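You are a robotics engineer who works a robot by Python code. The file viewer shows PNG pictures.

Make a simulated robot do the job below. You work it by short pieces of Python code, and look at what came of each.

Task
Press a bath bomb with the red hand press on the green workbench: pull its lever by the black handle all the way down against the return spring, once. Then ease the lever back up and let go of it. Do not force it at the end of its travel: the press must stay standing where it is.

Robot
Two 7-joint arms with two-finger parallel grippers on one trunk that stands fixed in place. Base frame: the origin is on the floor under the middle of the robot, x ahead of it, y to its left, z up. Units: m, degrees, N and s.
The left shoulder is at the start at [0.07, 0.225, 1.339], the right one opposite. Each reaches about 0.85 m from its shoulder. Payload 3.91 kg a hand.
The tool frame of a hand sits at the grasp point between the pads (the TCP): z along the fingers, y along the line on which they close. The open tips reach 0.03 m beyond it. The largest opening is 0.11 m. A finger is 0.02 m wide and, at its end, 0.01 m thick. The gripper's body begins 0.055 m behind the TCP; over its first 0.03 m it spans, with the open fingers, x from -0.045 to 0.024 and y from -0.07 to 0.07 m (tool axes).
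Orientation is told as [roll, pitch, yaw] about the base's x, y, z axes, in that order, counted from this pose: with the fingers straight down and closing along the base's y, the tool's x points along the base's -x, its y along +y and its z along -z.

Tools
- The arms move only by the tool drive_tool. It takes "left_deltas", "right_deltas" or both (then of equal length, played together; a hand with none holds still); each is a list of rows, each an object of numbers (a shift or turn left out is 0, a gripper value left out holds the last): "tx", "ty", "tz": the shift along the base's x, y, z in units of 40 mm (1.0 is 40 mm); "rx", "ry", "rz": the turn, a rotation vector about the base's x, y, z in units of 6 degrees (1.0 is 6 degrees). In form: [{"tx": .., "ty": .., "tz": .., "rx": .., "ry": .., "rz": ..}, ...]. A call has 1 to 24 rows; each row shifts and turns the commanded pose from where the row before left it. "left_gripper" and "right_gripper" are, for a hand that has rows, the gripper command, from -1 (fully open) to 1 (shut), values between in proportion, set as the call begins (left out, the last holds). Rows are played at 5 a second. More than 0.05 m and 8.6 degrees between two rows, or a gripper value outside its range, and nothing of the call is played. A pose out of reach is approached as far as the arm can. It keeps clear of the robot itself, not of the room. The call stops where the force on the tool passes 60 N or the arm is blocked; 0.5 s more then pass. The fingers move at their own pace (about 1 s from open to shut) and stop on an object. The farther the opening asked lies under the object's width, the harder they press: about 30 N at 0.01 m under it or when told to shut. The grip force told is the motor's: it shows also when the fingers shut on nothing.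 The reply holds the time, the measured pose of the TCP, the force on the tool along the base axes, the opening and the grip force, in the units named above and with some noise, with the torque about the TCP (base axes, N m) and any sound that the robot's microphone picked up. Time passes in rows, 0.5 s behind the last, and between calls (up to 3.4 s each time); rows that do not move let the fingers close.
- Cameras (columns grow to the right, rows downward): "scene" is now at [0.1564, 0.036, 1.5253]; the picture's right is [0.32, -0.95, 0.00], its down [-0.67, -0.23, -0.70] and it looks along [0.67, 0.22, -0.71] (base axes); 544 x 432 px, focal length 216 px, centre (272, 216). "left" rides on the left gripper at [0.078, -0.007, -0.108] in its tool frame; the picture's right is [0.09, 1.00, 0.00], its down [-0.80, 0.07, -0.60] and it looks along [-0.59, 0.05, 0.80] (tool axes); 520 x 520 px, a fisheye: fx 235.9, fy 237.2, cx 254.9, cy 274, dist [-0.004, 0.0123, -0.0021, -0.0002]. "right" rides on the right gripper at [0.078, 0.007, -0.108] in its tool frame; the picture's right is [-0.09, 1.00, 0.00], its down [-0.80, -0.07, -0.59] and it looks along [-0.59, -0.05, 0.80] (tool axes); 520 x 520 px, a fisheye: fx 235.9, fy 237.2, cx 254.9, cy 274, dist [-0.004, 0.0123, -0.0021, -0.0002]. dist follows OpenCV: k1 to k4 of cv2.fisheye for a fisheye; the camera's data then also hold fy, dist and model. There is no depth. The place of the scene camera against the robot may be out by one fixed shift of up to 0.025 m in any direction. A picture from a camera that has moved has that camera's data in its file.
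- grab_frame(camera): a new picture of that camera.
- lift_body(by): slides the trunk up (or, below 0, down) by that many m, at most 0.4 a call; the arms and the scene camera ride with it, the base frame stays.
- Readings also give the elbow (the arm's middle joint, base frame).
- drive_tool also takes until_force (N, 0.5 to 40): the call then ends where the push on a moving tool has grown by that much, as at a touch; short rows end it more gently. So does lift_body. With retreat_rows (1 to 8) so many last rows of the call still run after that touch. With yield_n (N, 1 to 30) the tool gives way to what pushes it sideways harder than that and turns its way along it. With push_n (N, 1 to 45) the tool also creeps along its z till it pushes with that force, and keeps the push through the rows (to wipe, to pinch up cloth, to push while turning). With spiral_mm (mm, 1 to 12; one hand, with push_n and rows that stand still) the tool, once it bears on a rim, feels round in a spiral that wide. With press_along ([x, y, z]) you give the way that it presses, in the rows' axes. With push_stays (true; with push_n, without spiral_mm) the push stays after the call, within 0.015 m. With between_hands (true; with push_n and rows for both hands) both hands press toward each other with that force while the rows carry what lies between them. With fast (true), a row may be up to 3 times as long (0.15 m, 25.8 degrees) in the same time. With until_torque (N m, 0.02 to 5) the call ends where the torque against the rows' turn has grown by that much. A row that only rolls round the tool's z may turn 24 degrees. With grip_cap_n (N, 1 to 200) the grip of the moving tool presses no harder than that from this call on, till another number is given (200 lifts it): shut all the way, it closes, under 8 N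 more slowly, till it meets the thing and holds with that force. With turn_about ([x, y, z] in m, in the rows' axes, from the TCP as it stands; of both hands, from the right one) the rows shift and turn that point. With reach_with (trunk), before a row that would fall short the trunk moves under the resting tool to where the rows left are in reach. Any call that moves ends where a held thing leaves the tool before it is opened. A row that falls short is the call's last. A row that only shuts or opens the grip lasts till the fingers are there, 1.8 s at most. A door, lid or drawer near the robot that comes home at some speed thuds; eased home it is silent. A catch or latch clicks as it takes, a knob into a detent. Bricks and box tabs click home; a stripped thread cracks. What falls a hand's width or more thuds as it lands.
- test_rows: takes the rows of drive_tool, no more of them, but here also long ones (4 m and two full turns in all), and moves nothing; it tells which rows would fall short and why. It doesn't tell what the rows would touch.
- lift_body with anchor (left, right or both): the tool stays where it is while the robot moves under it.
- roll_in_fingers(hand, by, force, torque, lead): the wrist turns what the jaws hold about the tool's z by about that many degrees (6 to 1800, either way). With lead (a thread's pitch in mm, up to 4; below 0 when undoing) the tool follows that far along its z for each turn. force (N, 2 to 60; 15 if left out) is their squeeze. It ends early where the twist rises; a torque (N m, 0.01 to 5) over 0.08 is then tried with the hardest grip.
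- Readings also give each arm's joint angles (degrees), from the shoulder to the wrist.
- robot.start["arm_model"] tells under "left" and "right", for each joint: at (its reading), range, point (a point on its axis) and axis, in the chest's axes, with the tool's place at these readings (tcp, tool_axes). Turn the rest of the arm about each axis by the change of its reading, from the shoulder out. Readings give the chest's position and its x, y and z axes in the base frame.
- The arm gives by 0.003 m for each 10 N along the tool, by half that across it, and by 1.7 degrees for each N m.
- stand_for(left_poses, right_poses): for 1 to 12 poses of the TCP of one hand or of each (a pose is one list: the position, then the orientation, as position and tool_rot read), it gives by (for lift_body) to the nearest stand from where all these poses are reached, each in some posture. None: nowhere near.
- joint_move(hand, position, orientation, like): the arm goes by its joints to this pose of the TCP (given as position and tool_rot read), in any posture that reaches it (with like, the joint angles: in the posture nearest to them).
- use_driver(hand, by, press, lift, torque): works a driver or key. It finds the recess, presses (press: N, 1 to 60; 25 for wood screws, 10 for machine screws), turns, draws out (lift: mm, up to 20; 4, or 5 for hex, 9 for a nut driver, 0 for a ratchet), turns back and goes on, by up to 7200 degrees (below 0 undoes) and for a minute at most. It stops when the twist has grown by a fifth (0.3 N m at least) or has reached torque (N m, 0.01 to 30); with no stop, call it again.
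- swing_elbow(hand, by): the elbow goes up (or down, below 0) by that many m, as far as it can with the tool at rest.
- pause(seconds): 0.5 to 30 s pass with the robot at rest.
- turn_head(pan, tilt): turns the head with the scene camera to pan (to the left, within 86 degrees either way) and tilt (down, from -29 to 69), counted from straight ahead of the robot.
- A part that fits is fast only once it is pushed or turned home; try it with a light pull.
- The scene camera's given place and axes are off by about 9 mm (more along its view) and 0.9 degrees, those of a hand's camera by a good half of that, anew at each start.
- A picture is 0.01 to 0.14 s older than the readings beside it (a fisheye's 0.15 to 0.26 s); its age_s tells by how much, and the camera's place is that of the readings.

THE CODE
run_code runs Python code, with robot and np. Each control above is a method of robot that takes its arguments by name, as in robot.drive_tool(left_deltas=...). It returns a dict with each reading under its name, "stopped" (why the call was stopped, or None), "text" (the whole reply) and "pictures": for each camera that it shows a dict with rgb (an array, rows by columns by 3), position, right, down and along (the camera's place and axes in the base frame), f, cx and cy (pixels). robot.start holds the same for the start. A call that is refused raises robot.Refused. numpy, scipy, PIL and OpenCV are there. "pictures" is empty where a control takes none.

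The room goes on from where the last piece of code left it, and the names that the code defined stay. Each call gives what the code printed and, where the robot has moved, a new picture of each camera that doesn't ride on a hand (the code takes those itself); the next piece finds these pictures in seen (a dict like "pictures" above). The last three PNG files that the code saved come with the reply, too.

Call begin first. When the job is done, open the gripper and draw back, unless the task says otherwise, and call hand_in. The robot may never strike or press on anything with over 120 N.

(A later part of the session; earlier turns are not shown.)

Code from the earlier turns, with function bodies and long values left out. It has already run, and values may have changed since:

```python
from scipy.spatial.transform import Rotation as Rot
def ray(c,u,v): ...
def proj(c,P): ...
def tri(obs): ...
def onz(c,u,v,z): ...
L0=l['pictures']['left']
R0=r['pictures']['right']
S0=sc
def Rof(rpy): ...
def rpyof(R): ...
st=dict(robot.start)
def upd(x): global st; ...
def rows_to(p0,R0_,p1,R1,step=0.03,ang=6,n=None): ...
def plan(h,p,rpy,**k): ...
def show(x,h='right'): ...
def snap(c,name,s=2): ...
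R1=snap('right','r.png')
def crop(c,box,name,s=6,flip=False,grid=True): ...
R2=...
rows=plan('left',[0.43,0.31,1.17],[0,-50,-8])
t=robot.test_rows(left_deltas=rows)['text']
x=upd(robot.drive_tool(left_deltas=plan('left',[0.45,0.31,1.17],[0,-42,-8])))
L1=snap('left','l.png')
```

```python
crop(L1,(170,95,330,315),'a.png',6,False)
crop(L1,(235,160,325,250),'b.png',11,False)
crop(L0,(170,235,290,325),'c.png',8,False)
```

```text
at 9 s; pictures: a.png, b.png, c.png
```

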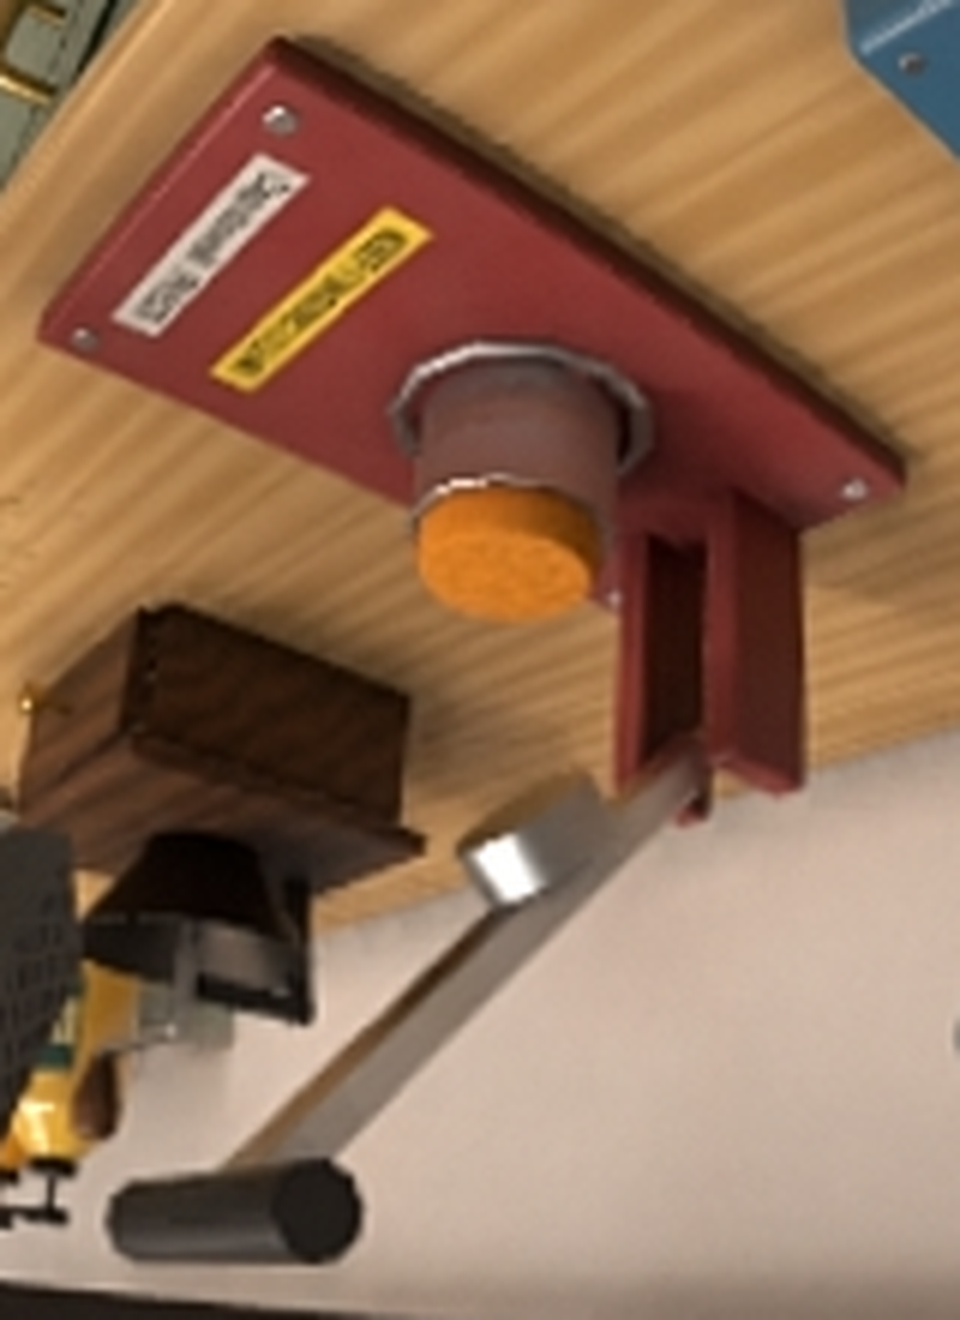

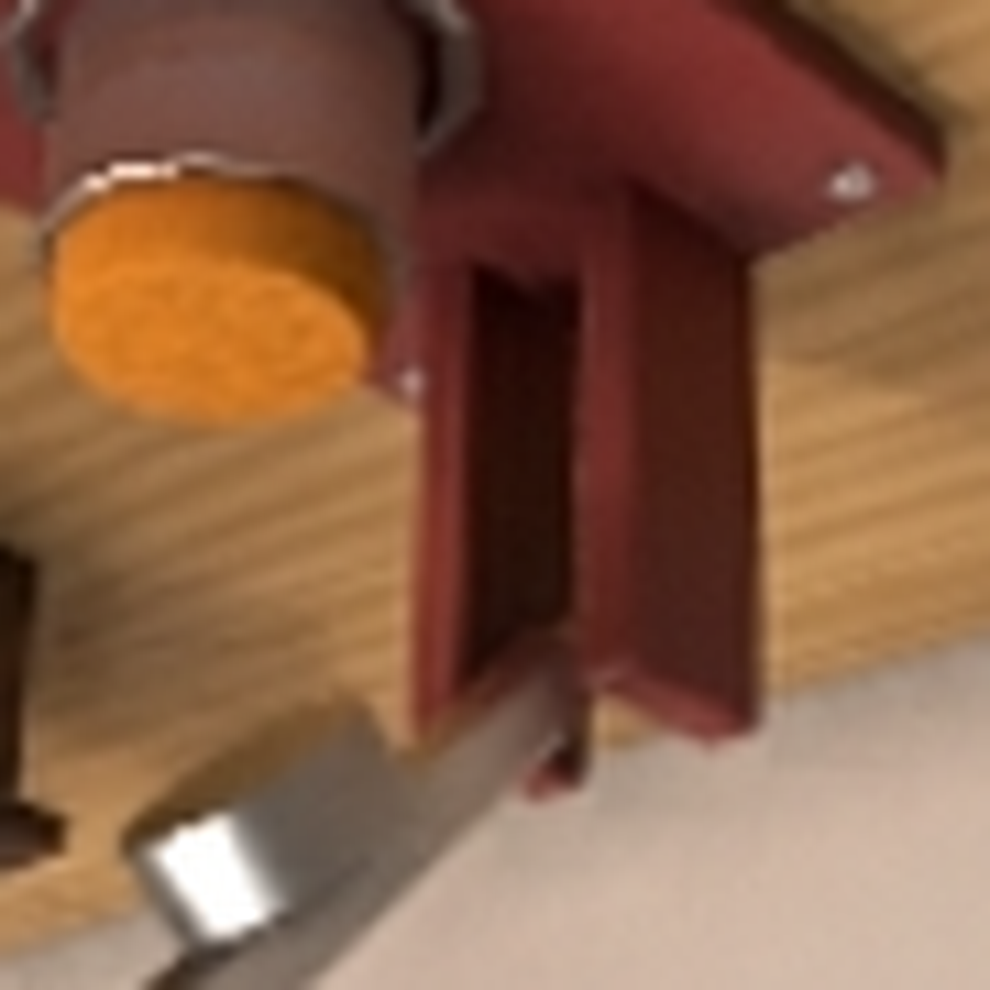

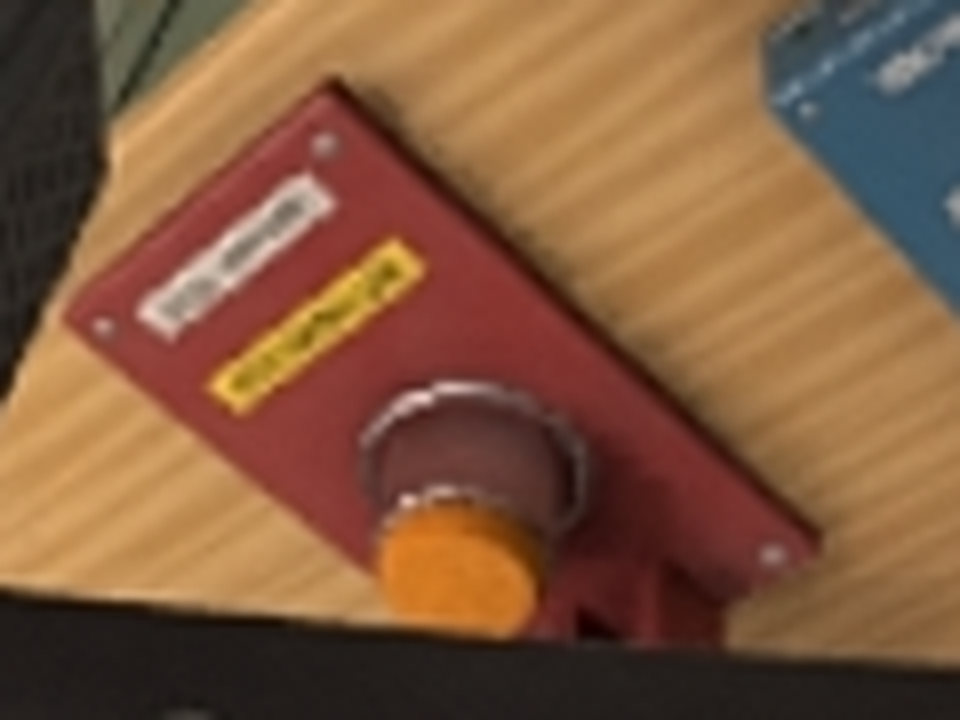

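```python
from scipy.optimize import least_squares
views={'L0':(L0,'l'),'L1':(L1,'l'),'R0':(R0,'r'),'R1':(R1,'r'),'R2':(R2,'r'),'S0':(S0,'s')}
obs={
'FL':{'L1':(216.7,115),'L0':(210.6,253),'R2':(361.4,92.2),'R1':(326,156.7),'S0':(262.6,256.4)},
'FR':{'L1':(184.2,151.5),'L0':(183.1,275.9),'R2':(309,57.2),'R1':(271.2,146.2),'S0':(292.6,244.7)},
'RL':{'L1':(312,176.5),'L0':(266.5,304.25),'S0':(239,212.6)},
'RR':{'L1':(272.4,194.6),'R2':(227,134.8),'R1':(249.3,210.7),'S0':(265.1,204.3)},
'HL':{'L1':(222.8,296.8),'R1':(330,292),'S0':(255.4,180.3)},
'HR':{'L1':(192.5,298.3),'R2':(311.4,265.2),'R1':(284.7,292.5),'S0':(284,172.3)},
'PR':{'R2':(248.8,181.3),'R1':(265.7,244.7)},
'PL':{'L1':(296.4,223.9),'S0':(246.3,191.4)},
'OR':{'L1':(254.2,190.5),'R2':(286.2,143.5),'R1':(283.7,211.3),'L0':(227.3,309),'S0':(262.3,213.4)},
'PV':{'R2':(260,178),'L1':(285.9,222.7)},
'sock':{'S0':(205.3,170),'R0':(440,308),'R2':(259,213.6),'L1':(383,247)},
'cab':{'S0':(182,114),'R0':(495,353)},
}
def corr(c,e):
    M=np.array([c['right'],c['down'],c['along']]).T
    M2=M@Rot.from_rotvec(e[:3]).as_matrix()
    d=dict(c); d['position']=np.array(c['position'])+M@e[3:]; d['right'],d['down'],d['along']=M2.T
    return d
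def bundle():
    names=list(obs)
    P0=np.array([tri([(views[v][0],*uv) for v,uv in obs[n].items()])[0] for n in names])
    def res(z):
        E={'l':z[:6],'r':z[6:12],'s':z[12:18]}; P=z[18:].reshape(-1,3); o=[]
        cs={v:corr(c,E[k]) for v,(c,k) in views.items()}
        for n,p in zip(names,P):
            for v,uv in obs[n].items(): o+=list((proj(cs[v],p)-uv)/0.7)
        for k,s in (('l',.55),('r',.55),('s',1)):
            o+=list(E[k][:3]/(np.radians(0.7)*s))+list(E[k][3:]/(0.012 if k=='s' else 0.004))
        return np.array(o)
    s=least_squares(res,np.r_[np.zeros(18),P0.ravel()])
    z=s.x; print('rms',np.sqrt(np.mean(s.fun**2)), 'max',np.abs(s.fun).max())
    E={'l':z[:6],'r':z[6:12],'s':z[12:18]}
    for k in E: print(k,np.degrees(E[k][:3]).round(2),E[k][3:].round(4))
    P=dict(zip(names,z[18:].reshape(-1,3)))
    for n in P: print(n,P[n].round(4))
    return E,P
E,P=bundle()
u=(P['RL']+P['RR']-P['FL']-P['FR']); print(np.degrees(np.arctan2(u[1],u[0])))
w=P['HL']-P['HR']; print(np.degrees(np.arctan2(w[1],w[0]))-90,np.linalg.norm(w))
u[2]=0;u/=np.linalg.norm(u); w=np.array([-u[1],u[0],0])
for n in P: print(n,round(P[n]@u,4),round(P[n]@w,4),round(P[n][2],4))
```

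```text
rms 0.48908790093655036 max 1.7147771348344496
l [-0.05 -0.58 -0.45] [-0.001   0.0007 -0.0069]
r [-0.5   0.23 -0.37] [ 0.0022  0.0017 -0.0036]
s [ 0.34 -0.42 -0.49] [-0.0063 -0.0068  0.0086]
FL [0.5585 0.2156 0.9047]
FR [0.6423 0.1321 0.9045]
RL [0.7239 0.3825 0.9067]
RR [0.8095 0.2984 0.9059]
HL [0.6131 0.2489 1.1746]
HR [0.6748 0.1856 1.1751]
PR [0.7751 0.3134 1.0117]
PL [0.7487 0.3516 1.0079]
OR [0.6952 0.2681 0.9668]
PV [0.7565 0.3304 1.0021]
sock [0.8104 0.567  1.0194]
cab [0.6567 0.4718 1.3083]
45.04879658176414
44.27506523351798 0.08839446649484947
FL 0.5471 -0.2429 0.9047
FR 0.5473 -0.3612 0.9045
RL 0.7821 -0.2421 0.9067
RR 0.7831 -0.362 0.9059
HL 0.6093 -0.258 1.1746
HR 0.6081 -0.3464 1.1751
PR 0.7694 -0.3272 1.0117
PL 0.7778 -0.2815 1.0079
OR 0.6809 -0.3026 0.9668
PV 0.7683 -0.302 1.0021
sock 0.9739 -0.173 1.0194
cab 0.7979 -0.1314 1.3083
at 9 s; pictures: none, as the robot has not moved
```

```python
cL1=corr(L1,E['l']);cR2=corr(R2,E['r']);cR1=corr(R1,E['r'])
def uwz(p): return np.array([p@u,p@w,p[2]]).round(4)
def W(a,b,z): return a*u+b*w+np.array([0,0,z])
def onw(c,px,py,ww):
    o,d=ray(c,px,py); return uwz(o+d*(ww-o@w)/(d@w))
for px in [(292.3,176.4),(303.4,183.2)]: print('L bottom',uwz(onz(cL1,*px,0.904)))
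for px in [(247.8,131.5),(238.8,140)]: print('R bottom',uwz(onz(cR2,*px,0.904)))
for px in [(292.3,176.4),(303.4,183.2),(291.8,220.5),(304.1,225.5)]: print('L',onw(cL1,*px,-0.302+0.03))
for px in [(247.8,131.5),(238.8,140),(250.8,178.2),(241.5,184.5)]: print('R',onw(cR2,*px,-0.302-0.03))
# lever left face edges in L1
for X,Y in [(335,1160),(500,985),(690,805),(275,1155),(490,930),(690,760)]:
    print('lever',onw(cL1,170+X/6,95+Y/6,-0.302+0.008))
# handle diameter
print(onw(cL1,170+317/6,95+1159/6,-0.258),onw(cL1,170+317/6,95+1263/6,-0.258))
# die
for X,Y in [(458,850),(585,768),(500,905),(625,830)]:
    print('die',onw(cL1,170+X/6,95+Y/6,-0.302))
```

```text
L bottom [ 0.7588 -0.2771  0.904 ]
L bottom [ 0.7939 -0.2752  0.904 ]
R bottom [ 0.76   -0.3273  0.904 ]
R bottom [ 0.7975 -0.3272  0.904 ]
L [ 0.7532 -0.272   0.9094]
L [ 0.7898 -0.272   0.9075]
L [ 0.753  -0.272   1.0122]
L [ 0.7907 -0.272   1.0092]
R [ 0.7527 -0.332   0.9095]
R [ 0.7893 -0.332   0.9096]
R [ 0.754  -0.332   1.0115]
R [ 0.789  -0.332   1.0117]
lever [ 0.6359 -0.294   1.1572]
lever [ 0.6844 -0.294   1.101 ]
lever [ 0.7582 -0.294   1.0228]
lever [ 0.6184 -0.294   1.1586]
lever [ 0.6794 -0.294   1.0864]
lever [ 0.7575 -0.294   1.0069]
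[ 0.6081 -0.258   1.1633] [ 0.6105 -0.258   1.1857]
die [ 0.6718 -0.302   1.0629]
die [ 0.7183 -0.302   1.0214]
die [ 0.6886 -0.302   1.0749]
die [ 0.7369 -0.302   1.0365]
at 9 s; pictures: none, as the robot has not moved
```

```python
ez=np.array([0,0,1.])
PU,PZ,WC=0.773,0.999,-0.3022
RAD=np.hypot(PU-0.6087,1.1748-PZ); A0=np.degrees(np.arctan2(1.1748-PZ,PU-0.6087)); print(RAD,A0)
def Rl(a,s=-1):
    a=np.radians(a); z=np.cos(a)*u-np.sin(a)*ez; x_=s*w; return np.array([x_,np.cross(z,x_),z]).T
def Pl(a,r):
    a=np.radians(a); return W(PU-r*np.cos(a),WC,PZ+r*np.sin(a))
print('bench edge',uwz(onz(cL1,190,98,0.89)),uwz(onz(cR1,250,113,0.89)))
def chain(h,wps,**k):
    p=np.array(st[h+'_position']);R=Rof(st[h+'_tool_rot']);o=[]
    for q,Q in wps:
        o+=rows_to(p,R,q,Q,**k);p,R=q,Q
    return o
for s in (-1,1):
    wps=[(W(0.46,-0.42,1.26),Rof([0,-45,55])),(Pl(A0,RAD+0.12),Rl(A0,s)),(Pl(A0,RAD),Rl(A0,s))]+[(Pl(a,RAD),Rl(a,s)) for a in (35,25,15,5,-5,-12)]
    rows=chain('right',wps,n=1)
    print(s,rpyof(Rl(A0,s)),robot.test_rows(right_deltas=rows)['text'])
```

```text
0.24062445844094907 46.9366378016467
bench edge [ 0.4982 -0.2496  0.89  ] [ 0.4847 -0.4148  0.89  ]
-1 [-43.0633622    0.         135.04879658] right hand would fall short: row 9 (row 9: the arm would meet the robot's body; short by 0.006 m and 1.0 degrees; another posture of the arm reaches the last pose; with reach_with the robot looks for a place from which the rows are in reach)
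1 [ 43.0633622    0.         -44.95120342] right hand would fall short: row 2 (row 2: joint 5, 7 at its end (1 is at the shoulder); short by 0.011 m and 8.0 degrees; another posture of the arm reaches the last pose; with reach_with the robot looks for a place from which the rows are in reach)
at 9 s; pictures: scene
```

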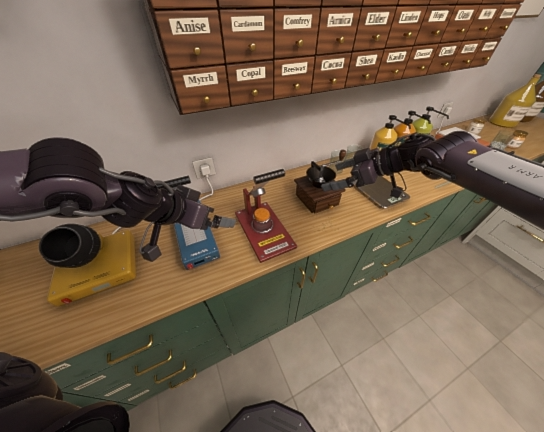

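```python
rows=chain('right',[(W(0.46,-0.42,1.26),Rof([0,-45,65])),(Pl(A0,RAD+0.12),Rl(A0))],step=0.025,ang=7)
print(len(rows)); t=robot.test_rows(right_deltas=rows)['text'];print(t)
if 'every row' in t:
    x=upd(robot.drive_tool(right_deltas=rows)); show(x)
    x=upd(robot.pause(seconds=0.5))
    R3=snap('right','r.png'); L2=snap('left','l.png')
```

```text
17
every row is in reach
stopped None
  position [0.5869, 0.1593, 1.2631]
  tool_rot [-43.0, 0.0, 135.1]
  ft_force [0.1, 0.3, 0.3]
  moment [-0.01, 0.02, 0.03]
  grip_width 0.1098
  gripper_force 0.0
  joint angles [135.2, -2.7, -128.5, 84.2, -22.0, 14.3, 59.7]
  elbow [0.2878, -0.194, 1.5418]
at 14 s; pictures: scene, r.png, l.png
```

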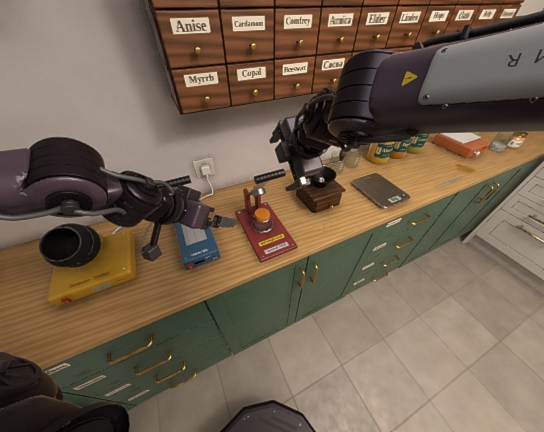

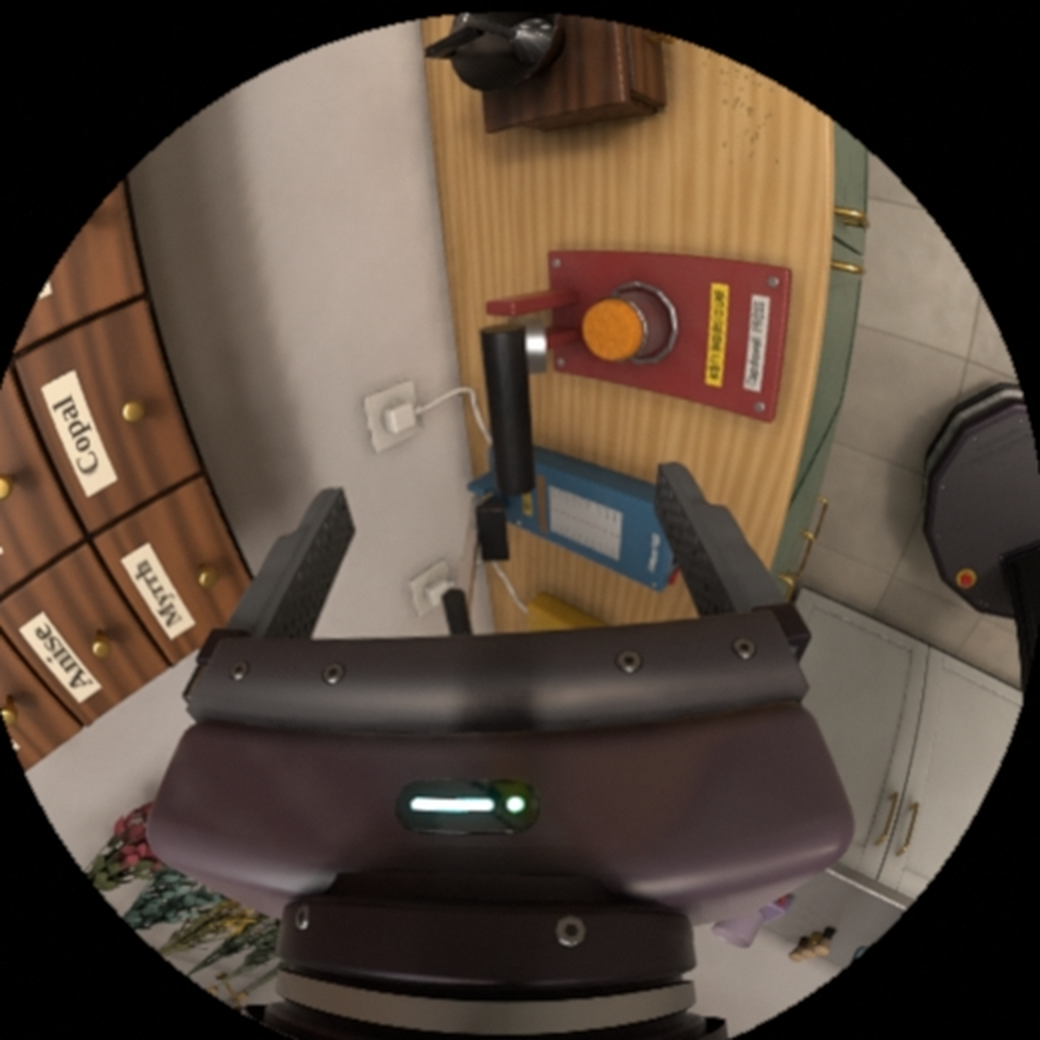

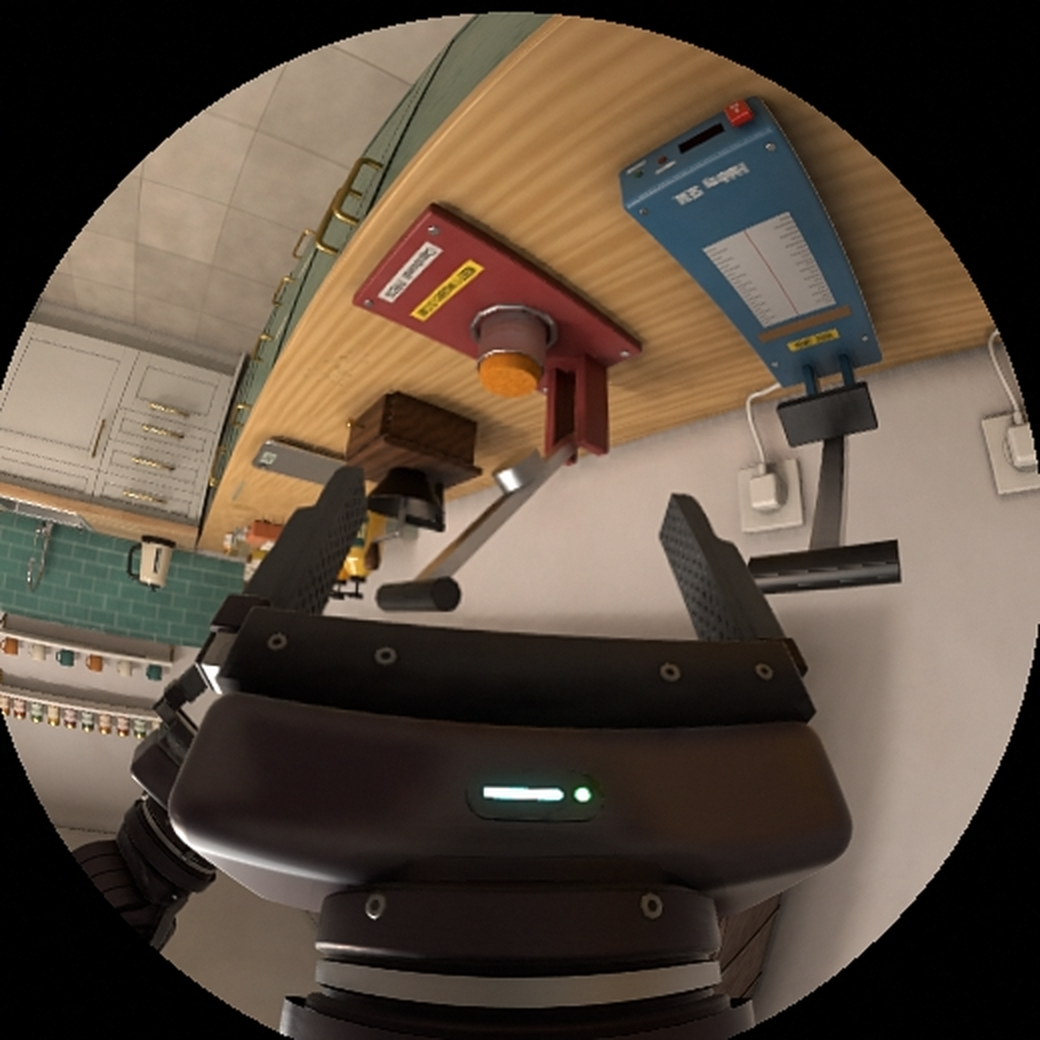

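```python
views['R3']=(R3,'r')
obs['FL']['R3']=(380,203.5);obs['FR']['R3']=(387,141);obs['RR']['R3']=(278.3,131.5);obs['RL']['R3']=(280.3,181)
obs['OR']['R3']=(305.5,165);obs['sock']['R3']=(200,208.5)
obs['HR']['R3']=(251.7,167);obs['HL']['R3']=(258,242)
E,P=bundle()
for n in P: print(n,uwz(P[n]))
x=upd(robot.lift_body(by=-0.07,anchor='right')); show(x); show(x,'left')
wps=[(Pl(A0,RAD),Rl(A0))]+[(Pl(a,RAD),Rl(a)) for a in (35,25,15,5,-5,-10,-15)]
print(robot.test_rows(right_deltas=chain('right',wps,n=1))['text'])
```

```text
rms 0.6029428387688457 max 2.5112695362535167
l [ 0.14 -0.48 -0.52] [-0.0003 -0.0042 -0.01  ]
r [-0.5   0.01 -0.44] [ 0.0054 -0.0043 -0.0065]
s [ 0.27 -0.37 -0.55] [-0.0083 -0.0013  0.007 ]
FL [0.5553 0.2156 0.8973]
FR [0.6393 0.1315 0.8972]
RL [0.7246 0.3852 0.8969]
RR [0.8086 0.3    0.8976]
HL [0.6105 0.2497 1.169 ]
HR [0.6713 0.1875 1.1696]
PR [0.7732 0.313  1.0051]
PL [0.7469 0.3531 1.0008]
OR [0.6926 0.2682 0.9592]
PV [0.7549 0.3318 0.9948]
sock [0.8104 0.5714 1.0114]
cab [0.6452 0.4666 1.3073]
FL [ 0.5449 -0.2406  0.8973]
FR [ 0.5448 -0.3595  0.8972]
RL [ 0.7846 -0.2407  0.8969]
RR [ 0.7836 -0.3603  0.8976]
HL [ 0.6081 -0.2557  1.169 ]
HR [ 0.607  -0.3427  1.1696]
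PR [ 0.7678 -0.3261  1.0051]
PL [ 0.7776 -0.2791  1.0008]
OR [ 0.6791 -0.3007  0.9592]
PV [ 0.7682 -0.2998  0.9948]
sock [ 0.9769 -0.1698  1.0114]
cab [ 0.786  -0.127   1.3073]
stopped None
  position [0.5858, 0.1585, 1.2646]
  tool_rot [-43.0, -0.1, 135.3]
  ft_force [-0.1, -0.2, -0.5]
  moment [-0.03, 0.05, -0.01]
  grip_width 0.1098
  gripper_force 0.1
  joint angles [140.5, -1.9, -125.9, 80.2, -25.0, 22.9, 59.5]
  elbow [0.2691, -0.1985, 1.497]
stopped None
  position [0.4493, 0.3063, 1.1049]
  tool_rot [-0.3, -42.0, -7.6]
  ft_force [0.1, 0.5, 0.0]
  moment [-0.04, -0.01, 0.03]
  grip_width 0.1103
  gripper_force 0.1
  joint angles [19.3, 109.2, -18.9, 139.0, -43.3, -12.8, 126.2]
  elbow [0.0566, 0.5134, 1.3652]
every row is in reach
at 15 s; pictures: scene
```

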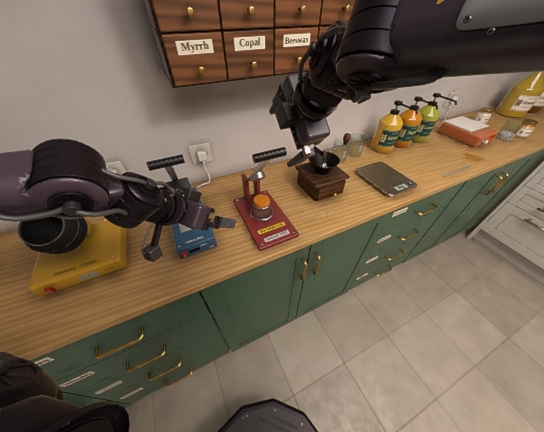

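```python
PU,PZ,WC=0.773,0.993,-0.3005
HU,HZ=0.6078,1.1705
RAD=np.hypot(PU-HU,HZ-PZ); A0=np.degrees(np.arctan2(HZ-PZ,PU-HU)); print(RAD,A0)
x=upd(robot.drive_tool(right_deltas=chain('right',[(Pl(A0,RAD+0.05),Rl(A0))],step=0.012),right_gripper=-0.1)); show(x)
x=upd(robot.pause(seconds=0.5))
R4=snap('right','r.png'); L3=snap('left','l.png')
```

```text
0.24248152506943707 47.05554627385126
stopped None
  position [0.6196, 0.1938, 1.2061]
  tool_rot [-43.0, 0.0, 135.3]
  ft_force [-0.3, -0.6, -0.3]
  moment [-0.02, -0.02, 0.02]
  grip_width 0.0607
  gripper_force 0.0
  joint angles [129.0, -9.0, -125.2, 68.4, -27.2, 19.8, 54.5]
  elbow [0.3045, -0.1617, 1.4437]
at 18 s; pictures: scene, r.png, l.png
```

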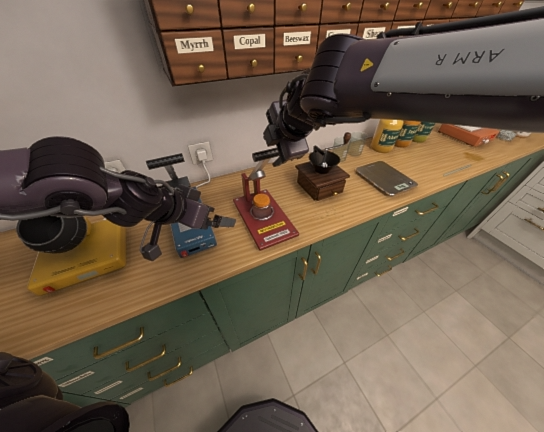

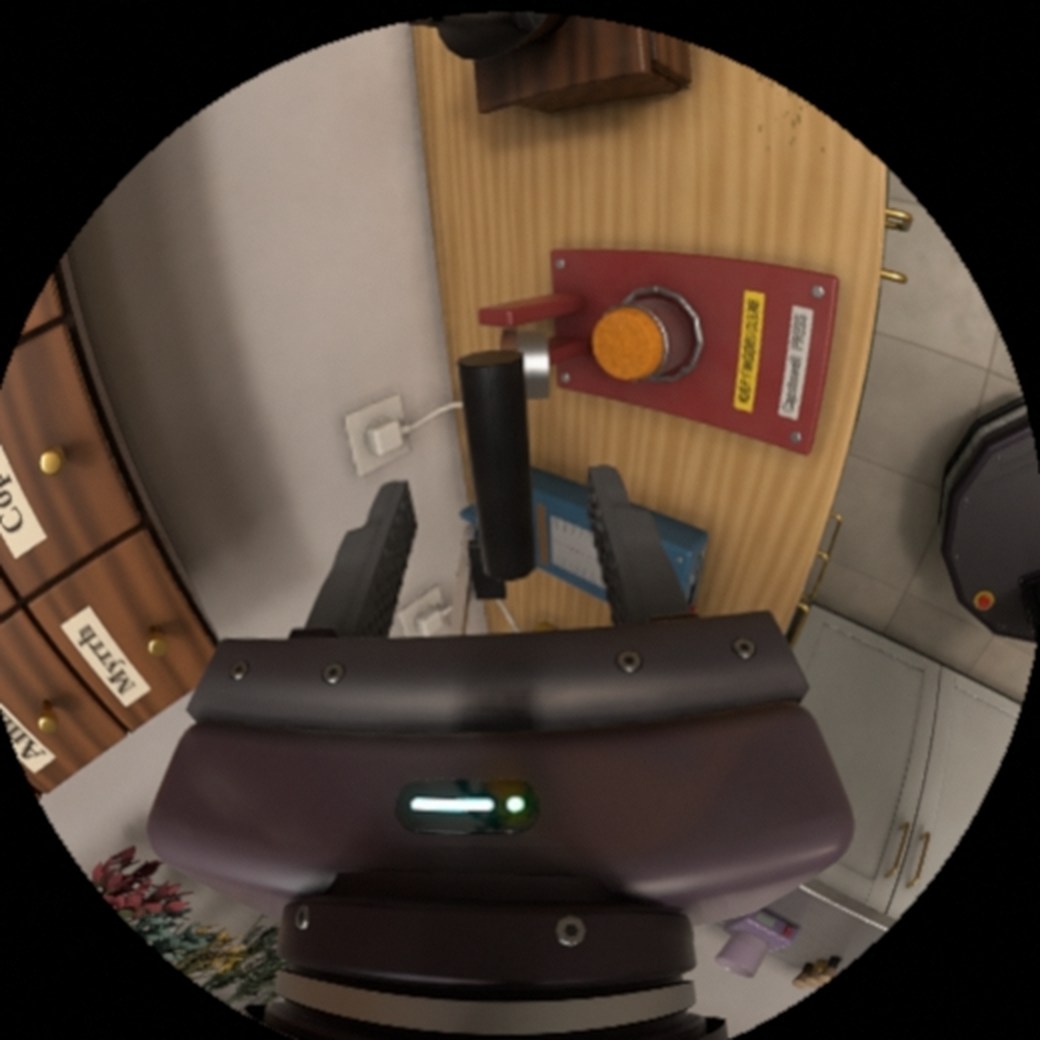

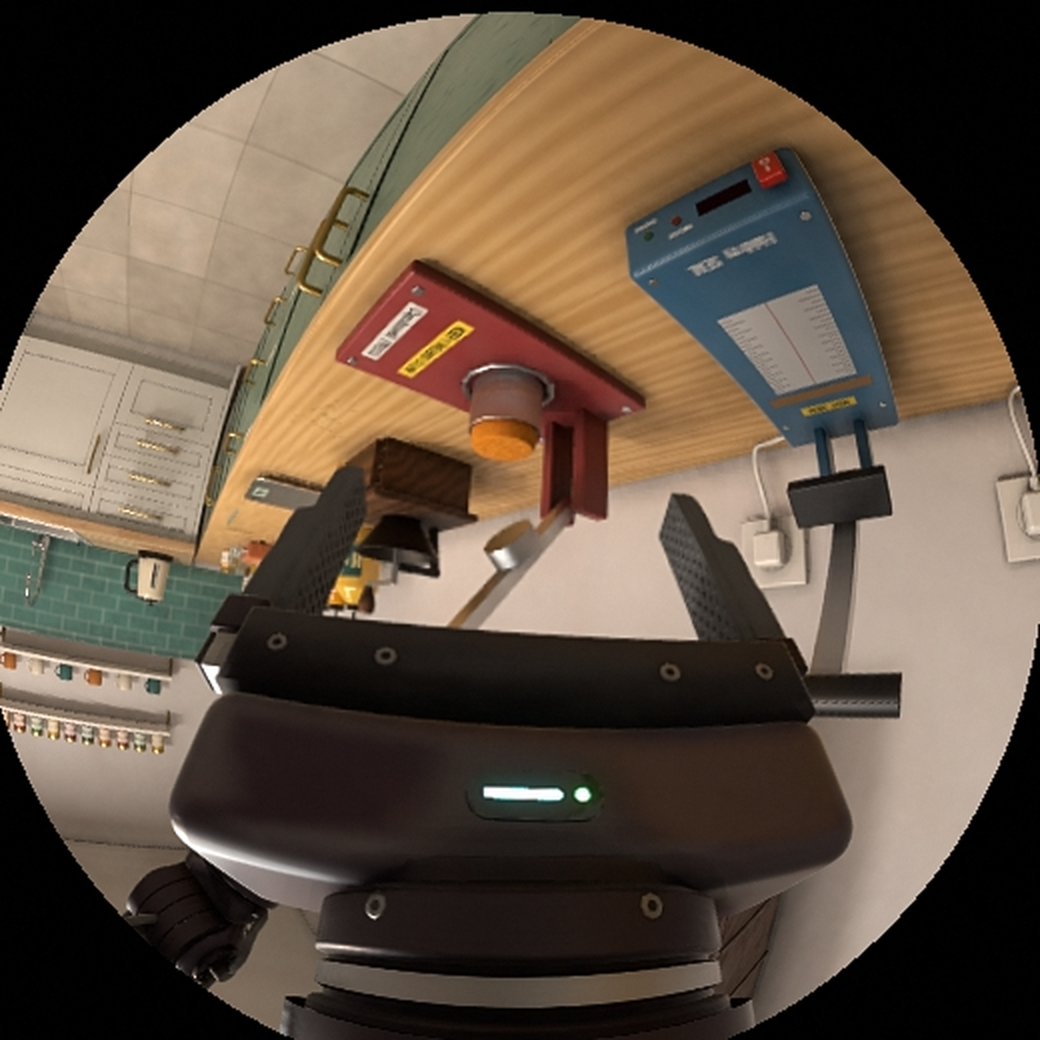

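```python
rows=plan('left',[0.455,0.315,1.13],[0,-54,-8]); t=robot.test_rows(left_deltas=rows)['text'];print(t)
if 'every row' in t: x=upd(robot.drive_tool(left_deltas=rows)); show(x,'left')
x=upd(robot.drive_tool(right_deltas=chain('right',[(Pl(A0,RAD+0.002),Rl(A0))],step=0.006),until_force=4)); show(x)
x=upd(robot.pause(seconds=1.0)); F0=np.array(x['right_ft_force']); print(F0)
R5=snap('right','r.png'); L4=snap('left','l.png')
```

```text
every row is in reach
stopped None
  position [0.4545, 0.3157, 1.1292]
  tool_rot [0.5, -54.1, -8.2]
  ft_force [0.0, 0.4, -0.1]
  moment [0.01, 0.02, -0.01]
  grip_width 0.1103
  gripper_force 0.1
  joint angles [31.0, 118.0, -37.0, 142.8, -22.9, -17.1, 118.8]
  elbow [0.016, 0.4959, 1.3875]
stopped None
  position [0.6395, 0.2134, 1.1714]
  tool_rot [-42.9, 0.2, 134.9]
  ft_force [-0.1, -0.4, 0.3]
  moment [0.02, 0.01, -0.01]
  grip_width 0.0607
  gripper_force 0.0
  joint angles [119.9, -13.1, -122.4, 58.5, -31.3, 17.7, 47.7]
  elbow [0.3253, -0.1388, 1.4047]
[-0.3  0.5 -0.4]
at 23 s; pictures: scene, r.png, l.png
```

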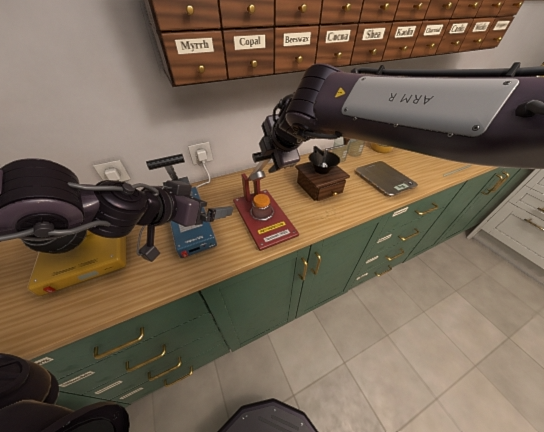

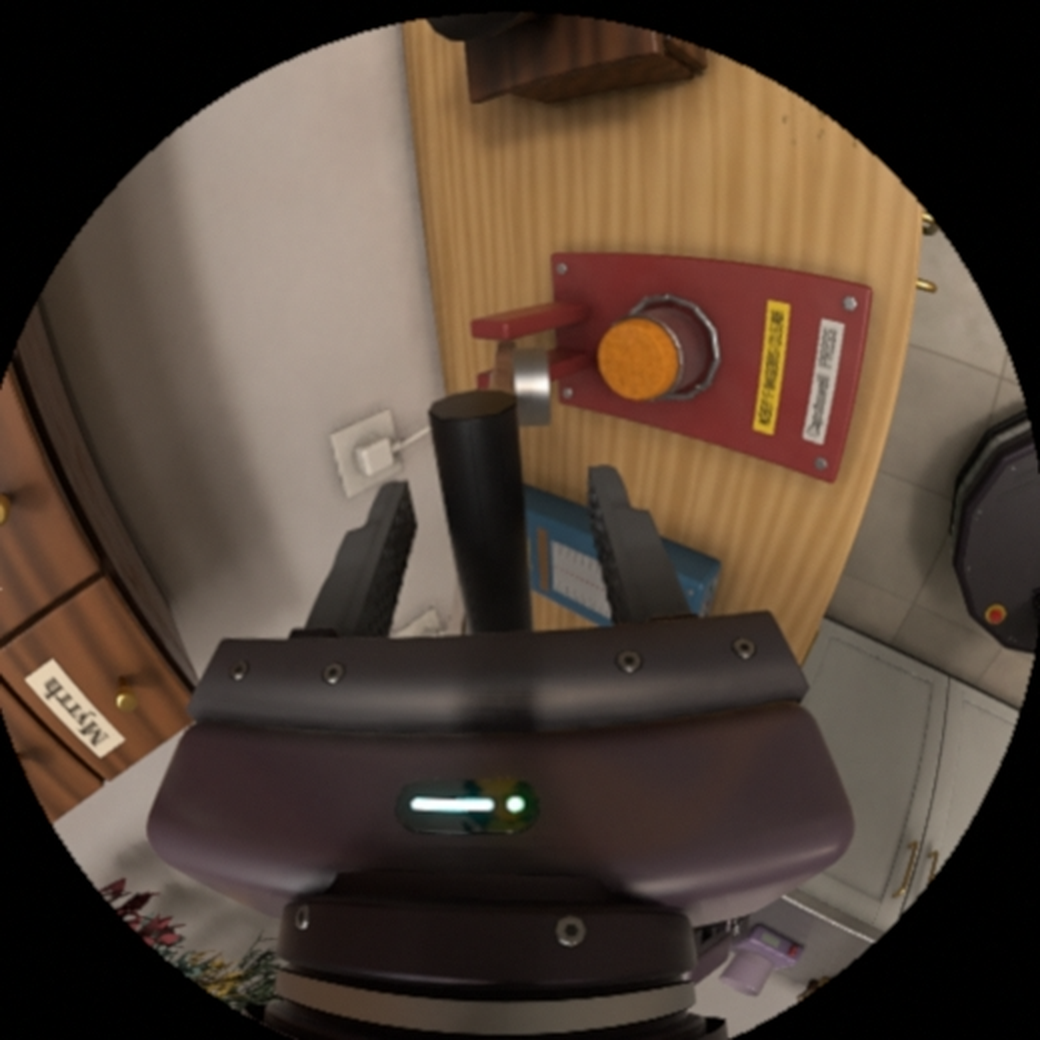

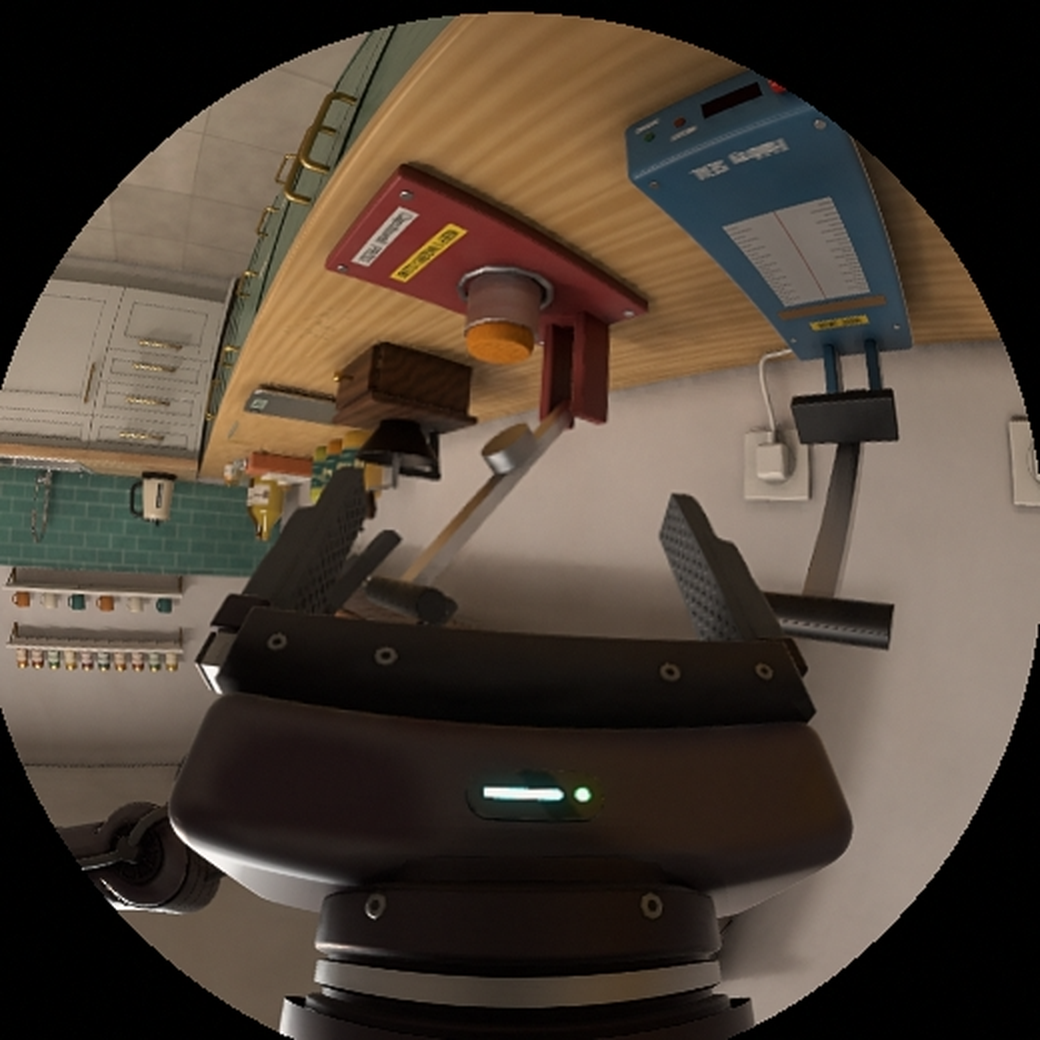

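```python
views.update({'R4':(R4,'r'),'R5':(R5,'r'),'L3':(L3,'l'),'L4':(L4,'l')})
for n,a,b in [('FL',(398,218.5),(410.5,232)),('FR',(409.5,146),(425,151.5)),('RR',(280.3,132),(281,134.3)),('RL',(283,189.3),(284,196.3)),('OR',(313.8,172),(318.5,179.5)),('HR',(245.5,179.7),(236.5,202.3))]:
    obs[n]['R4']=a;obs[n]['R5']=b
for n,a,b in [('FL',(209.2,145.3),(203.6,97.5)),('FR',(176.2,180.2),(171.5,134.3)),('RL',(313.2,205),(315,157.2)),('RR',None,(270.6,171))]:
    if a: obs[n]['L3']=a
    obs[n]['L4']=b
obs['HL']['L4']=(215.5,303)
obs['PR']['R5']=(238.5,164); obs['PR']['R4']=(242,158.3)
obs['PL']['L4']=(295.5,208.7);obs['PL']['L3']=(295,257)
E,P=bundle()
for n in P: print(n,uwz(P[n]))
print('tcp',uwz(np.array(st['right_position'])))
cR5=corr(R5,E['r']); T=np.array(st['right_position']); Rt=Rof(st['right_tool_rot'])
print([2*proj(cR5,T+Rt@np.array(q)) for q in [(0.01,0.03,0.03),(0.01,-0.03,0.03),(0,0,0),(0.044,0,0)]])
print('handle in tool',Rt.T@((P['HL']+P['HR'])/2-T))
```

```text
rms 0.8308775310819115 max 3.7238106512762674
l [ 0.26 -0.52 -0.61] [-0.0002 -0.0032 -0.0098]
r [-0.34  0.25 -0.31] [ 0.0029 -0.0032 -0.0056]
s [ 0.1  -0.35 -0.48] [-0.0081 -0.0035  0.0055]
FL [0.5551 0.2157 0.8971]
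FR [0.6394 0.1312 0.8974]
RL [0.7235 0.3847 0.8974]
RR [0.8076 0.2993 0.8979]
HL [0.611  0.2496 1.1697]
HR [0.6726 0.1873 1.1694]
PR [0.7825 0.3299 0.9996]
PL [0.7478 0.3526 1.0001]
OR [0.6919 0.2663 0.9591]
PV [0.7551 0.3314 0.9948]
sock [0.8101 0.5708 1.0113]
cab [0.6473 0.4672 1.3079]
FL [ 0.5448 -0.2405  0.8971]
FR [ 0.5446 -0.3599  0.8974]
RL [ 0.7834 -0.2402  0.8974]
RR [ 0.7824 -0.3601  0.8979]
HL [ 0.6083 -0.2561  1.1697]
HR [ 0.6078 -0.3437  1.1694]
PR [ 0.7863 -0.3207  0.9996]
PL [ 0.7779 -0.2802  1.0001]
OR [ 0.6773 -0.3015  0.9591]
PV [ 0.768  -0.3002  0.9948]
sock [ 0.9763 -0.1701  1.0113]
cab [ 0.7879 -0.128   1.3079]
tcp [ 0.6028 -0.3019  1.1714]
[array([583.72259515, 463.80126109]), array([407.35052141, 477.4524047 ]), array([495.12747883, 547.84008796]), array([477.54462445, 404.03351787])]
handle in tool [-0.00201229 -0.00262486  0.00494216]
at 23 s; pictures: none, as the robot has not moved
```

```python
def mk(dp,rv=(0,0,0)): return dict(zip(['tx','ty','tz','rx','ry','rz'],[float(a) for a in list(np.array(dp)/0.04)+list(np.array(rv)/6)]))
Z=mk((0,0,0))
x=upd(robot.drive_tool(right_deltas=[mk(Rt@np.array([-0.001,-0.0022,0.002])),Z]))
x=upd(robot.drive_tool(right_deltas=[Z]*7,right_gripper=1)); show(x)
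x=upd(robot.pause(seconds=1.0)); print(x['text'])
def rep(x):
    p=np.array(x['right_position']);F=np.array(x['right_ft_force']);M=np.array(x['right_moment'])
    q=uwz(p);a=np.degrees(np.arctan2(q[2]-PZ,PU-q[0]));r_=np.hypot(q[2]-PZ,PU-q[0])
    R=Rof(x['right_tool_rot']); tz=R[:,2]; ta=np.degrees(np.arctan2(-tz[2],tz@u))
    ar=np.radians(a); er=-np.cos(ar)*u+np.sin(ar)*ez; et=np.sin(ar)*u+np.cos(ar)*ez
    print(f"uwz {q} a {a:.1f} tool {ta:.1f} r {r_:.4f} | Fr {F@er:.1f} Ft {F@et:.1f} Fw {F@w:.1f} | Mr {M@er:.2f} Mt {M@et:.2f} Mw {M@w:.2f} | g {x['right_grip_width']} {x['right_gripper_force']} stop {x['stopped']}")
    extra=[l_ for l_ in x['text'].split('\n') if 'sound' in l_.lower() or 'heard' in l_.lower() or 'micro' in l_.lower()]
    if extra: print(extra)
    return a,r_,F@er,F@et,F@w
rep(x)
R6=snap('right','r.png'); L5=snap('left','l.png')
```

```text
stopped None
  position [0.6413, 0.2173, 1.1709]
  tool_rot [-43.0, 0.4, 134.9]
  ft_force [1.1, -0.7, 0.1]
  moment [-0.03, 0.03, -0.03]
  grip_width 0.0236
  gripper_force 30.4
  joint angles [119.5, -13.8, -122.5, 57.5, -31.4, 17.8, 47.5]
  elbow [0.3255, -0.1378, 1.4017]
clock: 26.7
left_position: [0.4545, 0.3152, 1.1292]
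left_tool_rot: [0.5, -54.2, -8.1]
left_ft_force: [-0.3, -0.2, -0.1]
left_mean force: [0.26, 0.22, -0.01]
left_moment: [0.04, -0.01, 0.0]
left_grip_width: 0.1103
left_gripper_force: 0.0
left_joint angles: [30.9, 117.9, -37.1, 142.9, -22.7, -17.4, 118.6]
left_elbow: [0.0172, 0.4939, 1.3903]
right_position: [0.6413, 0.2173, 1.1709]
right_tool_rot: [-43.0, 0.4, 134.9]
right_ft_force: [1.0, 0.2, 0.0]
right_mean force: [0.63, -0.06, 0.38]
right_moment: [-0.04, 0.03, -0.03]
right_grip_width: 0.0236
right_gripper_force: 30.0
right_joint angles: [119.5, -13.8, -122.5, 57.5, -31.4, 17.8, 47.5]
right_elbow: [0.3255, -0.1378, 1.4017]
trunk travel left (down, up): [-0.764, 0.176]
chest position: [0.004, 0.0025, 1.2693]
chest axes: [[1.0, 0.0, -0.0036], [0.0, 1.0, -0.0024], [0.0036, 0.0024, 1.0]]
head pan, tilt: [18.5, 45.0]
uwz [ 0.6069 -0.3003  1.1709] a 47.0 tool 47.0 r 0.2434 | Fr -0.6 Ft 0.6 Fw -0.6 | Mr -0.02 Mt -0.03 Mw 0.05 | g 0.0236 30.0 stop None
at 27 s; pictures: scene, r.png, l.png
```

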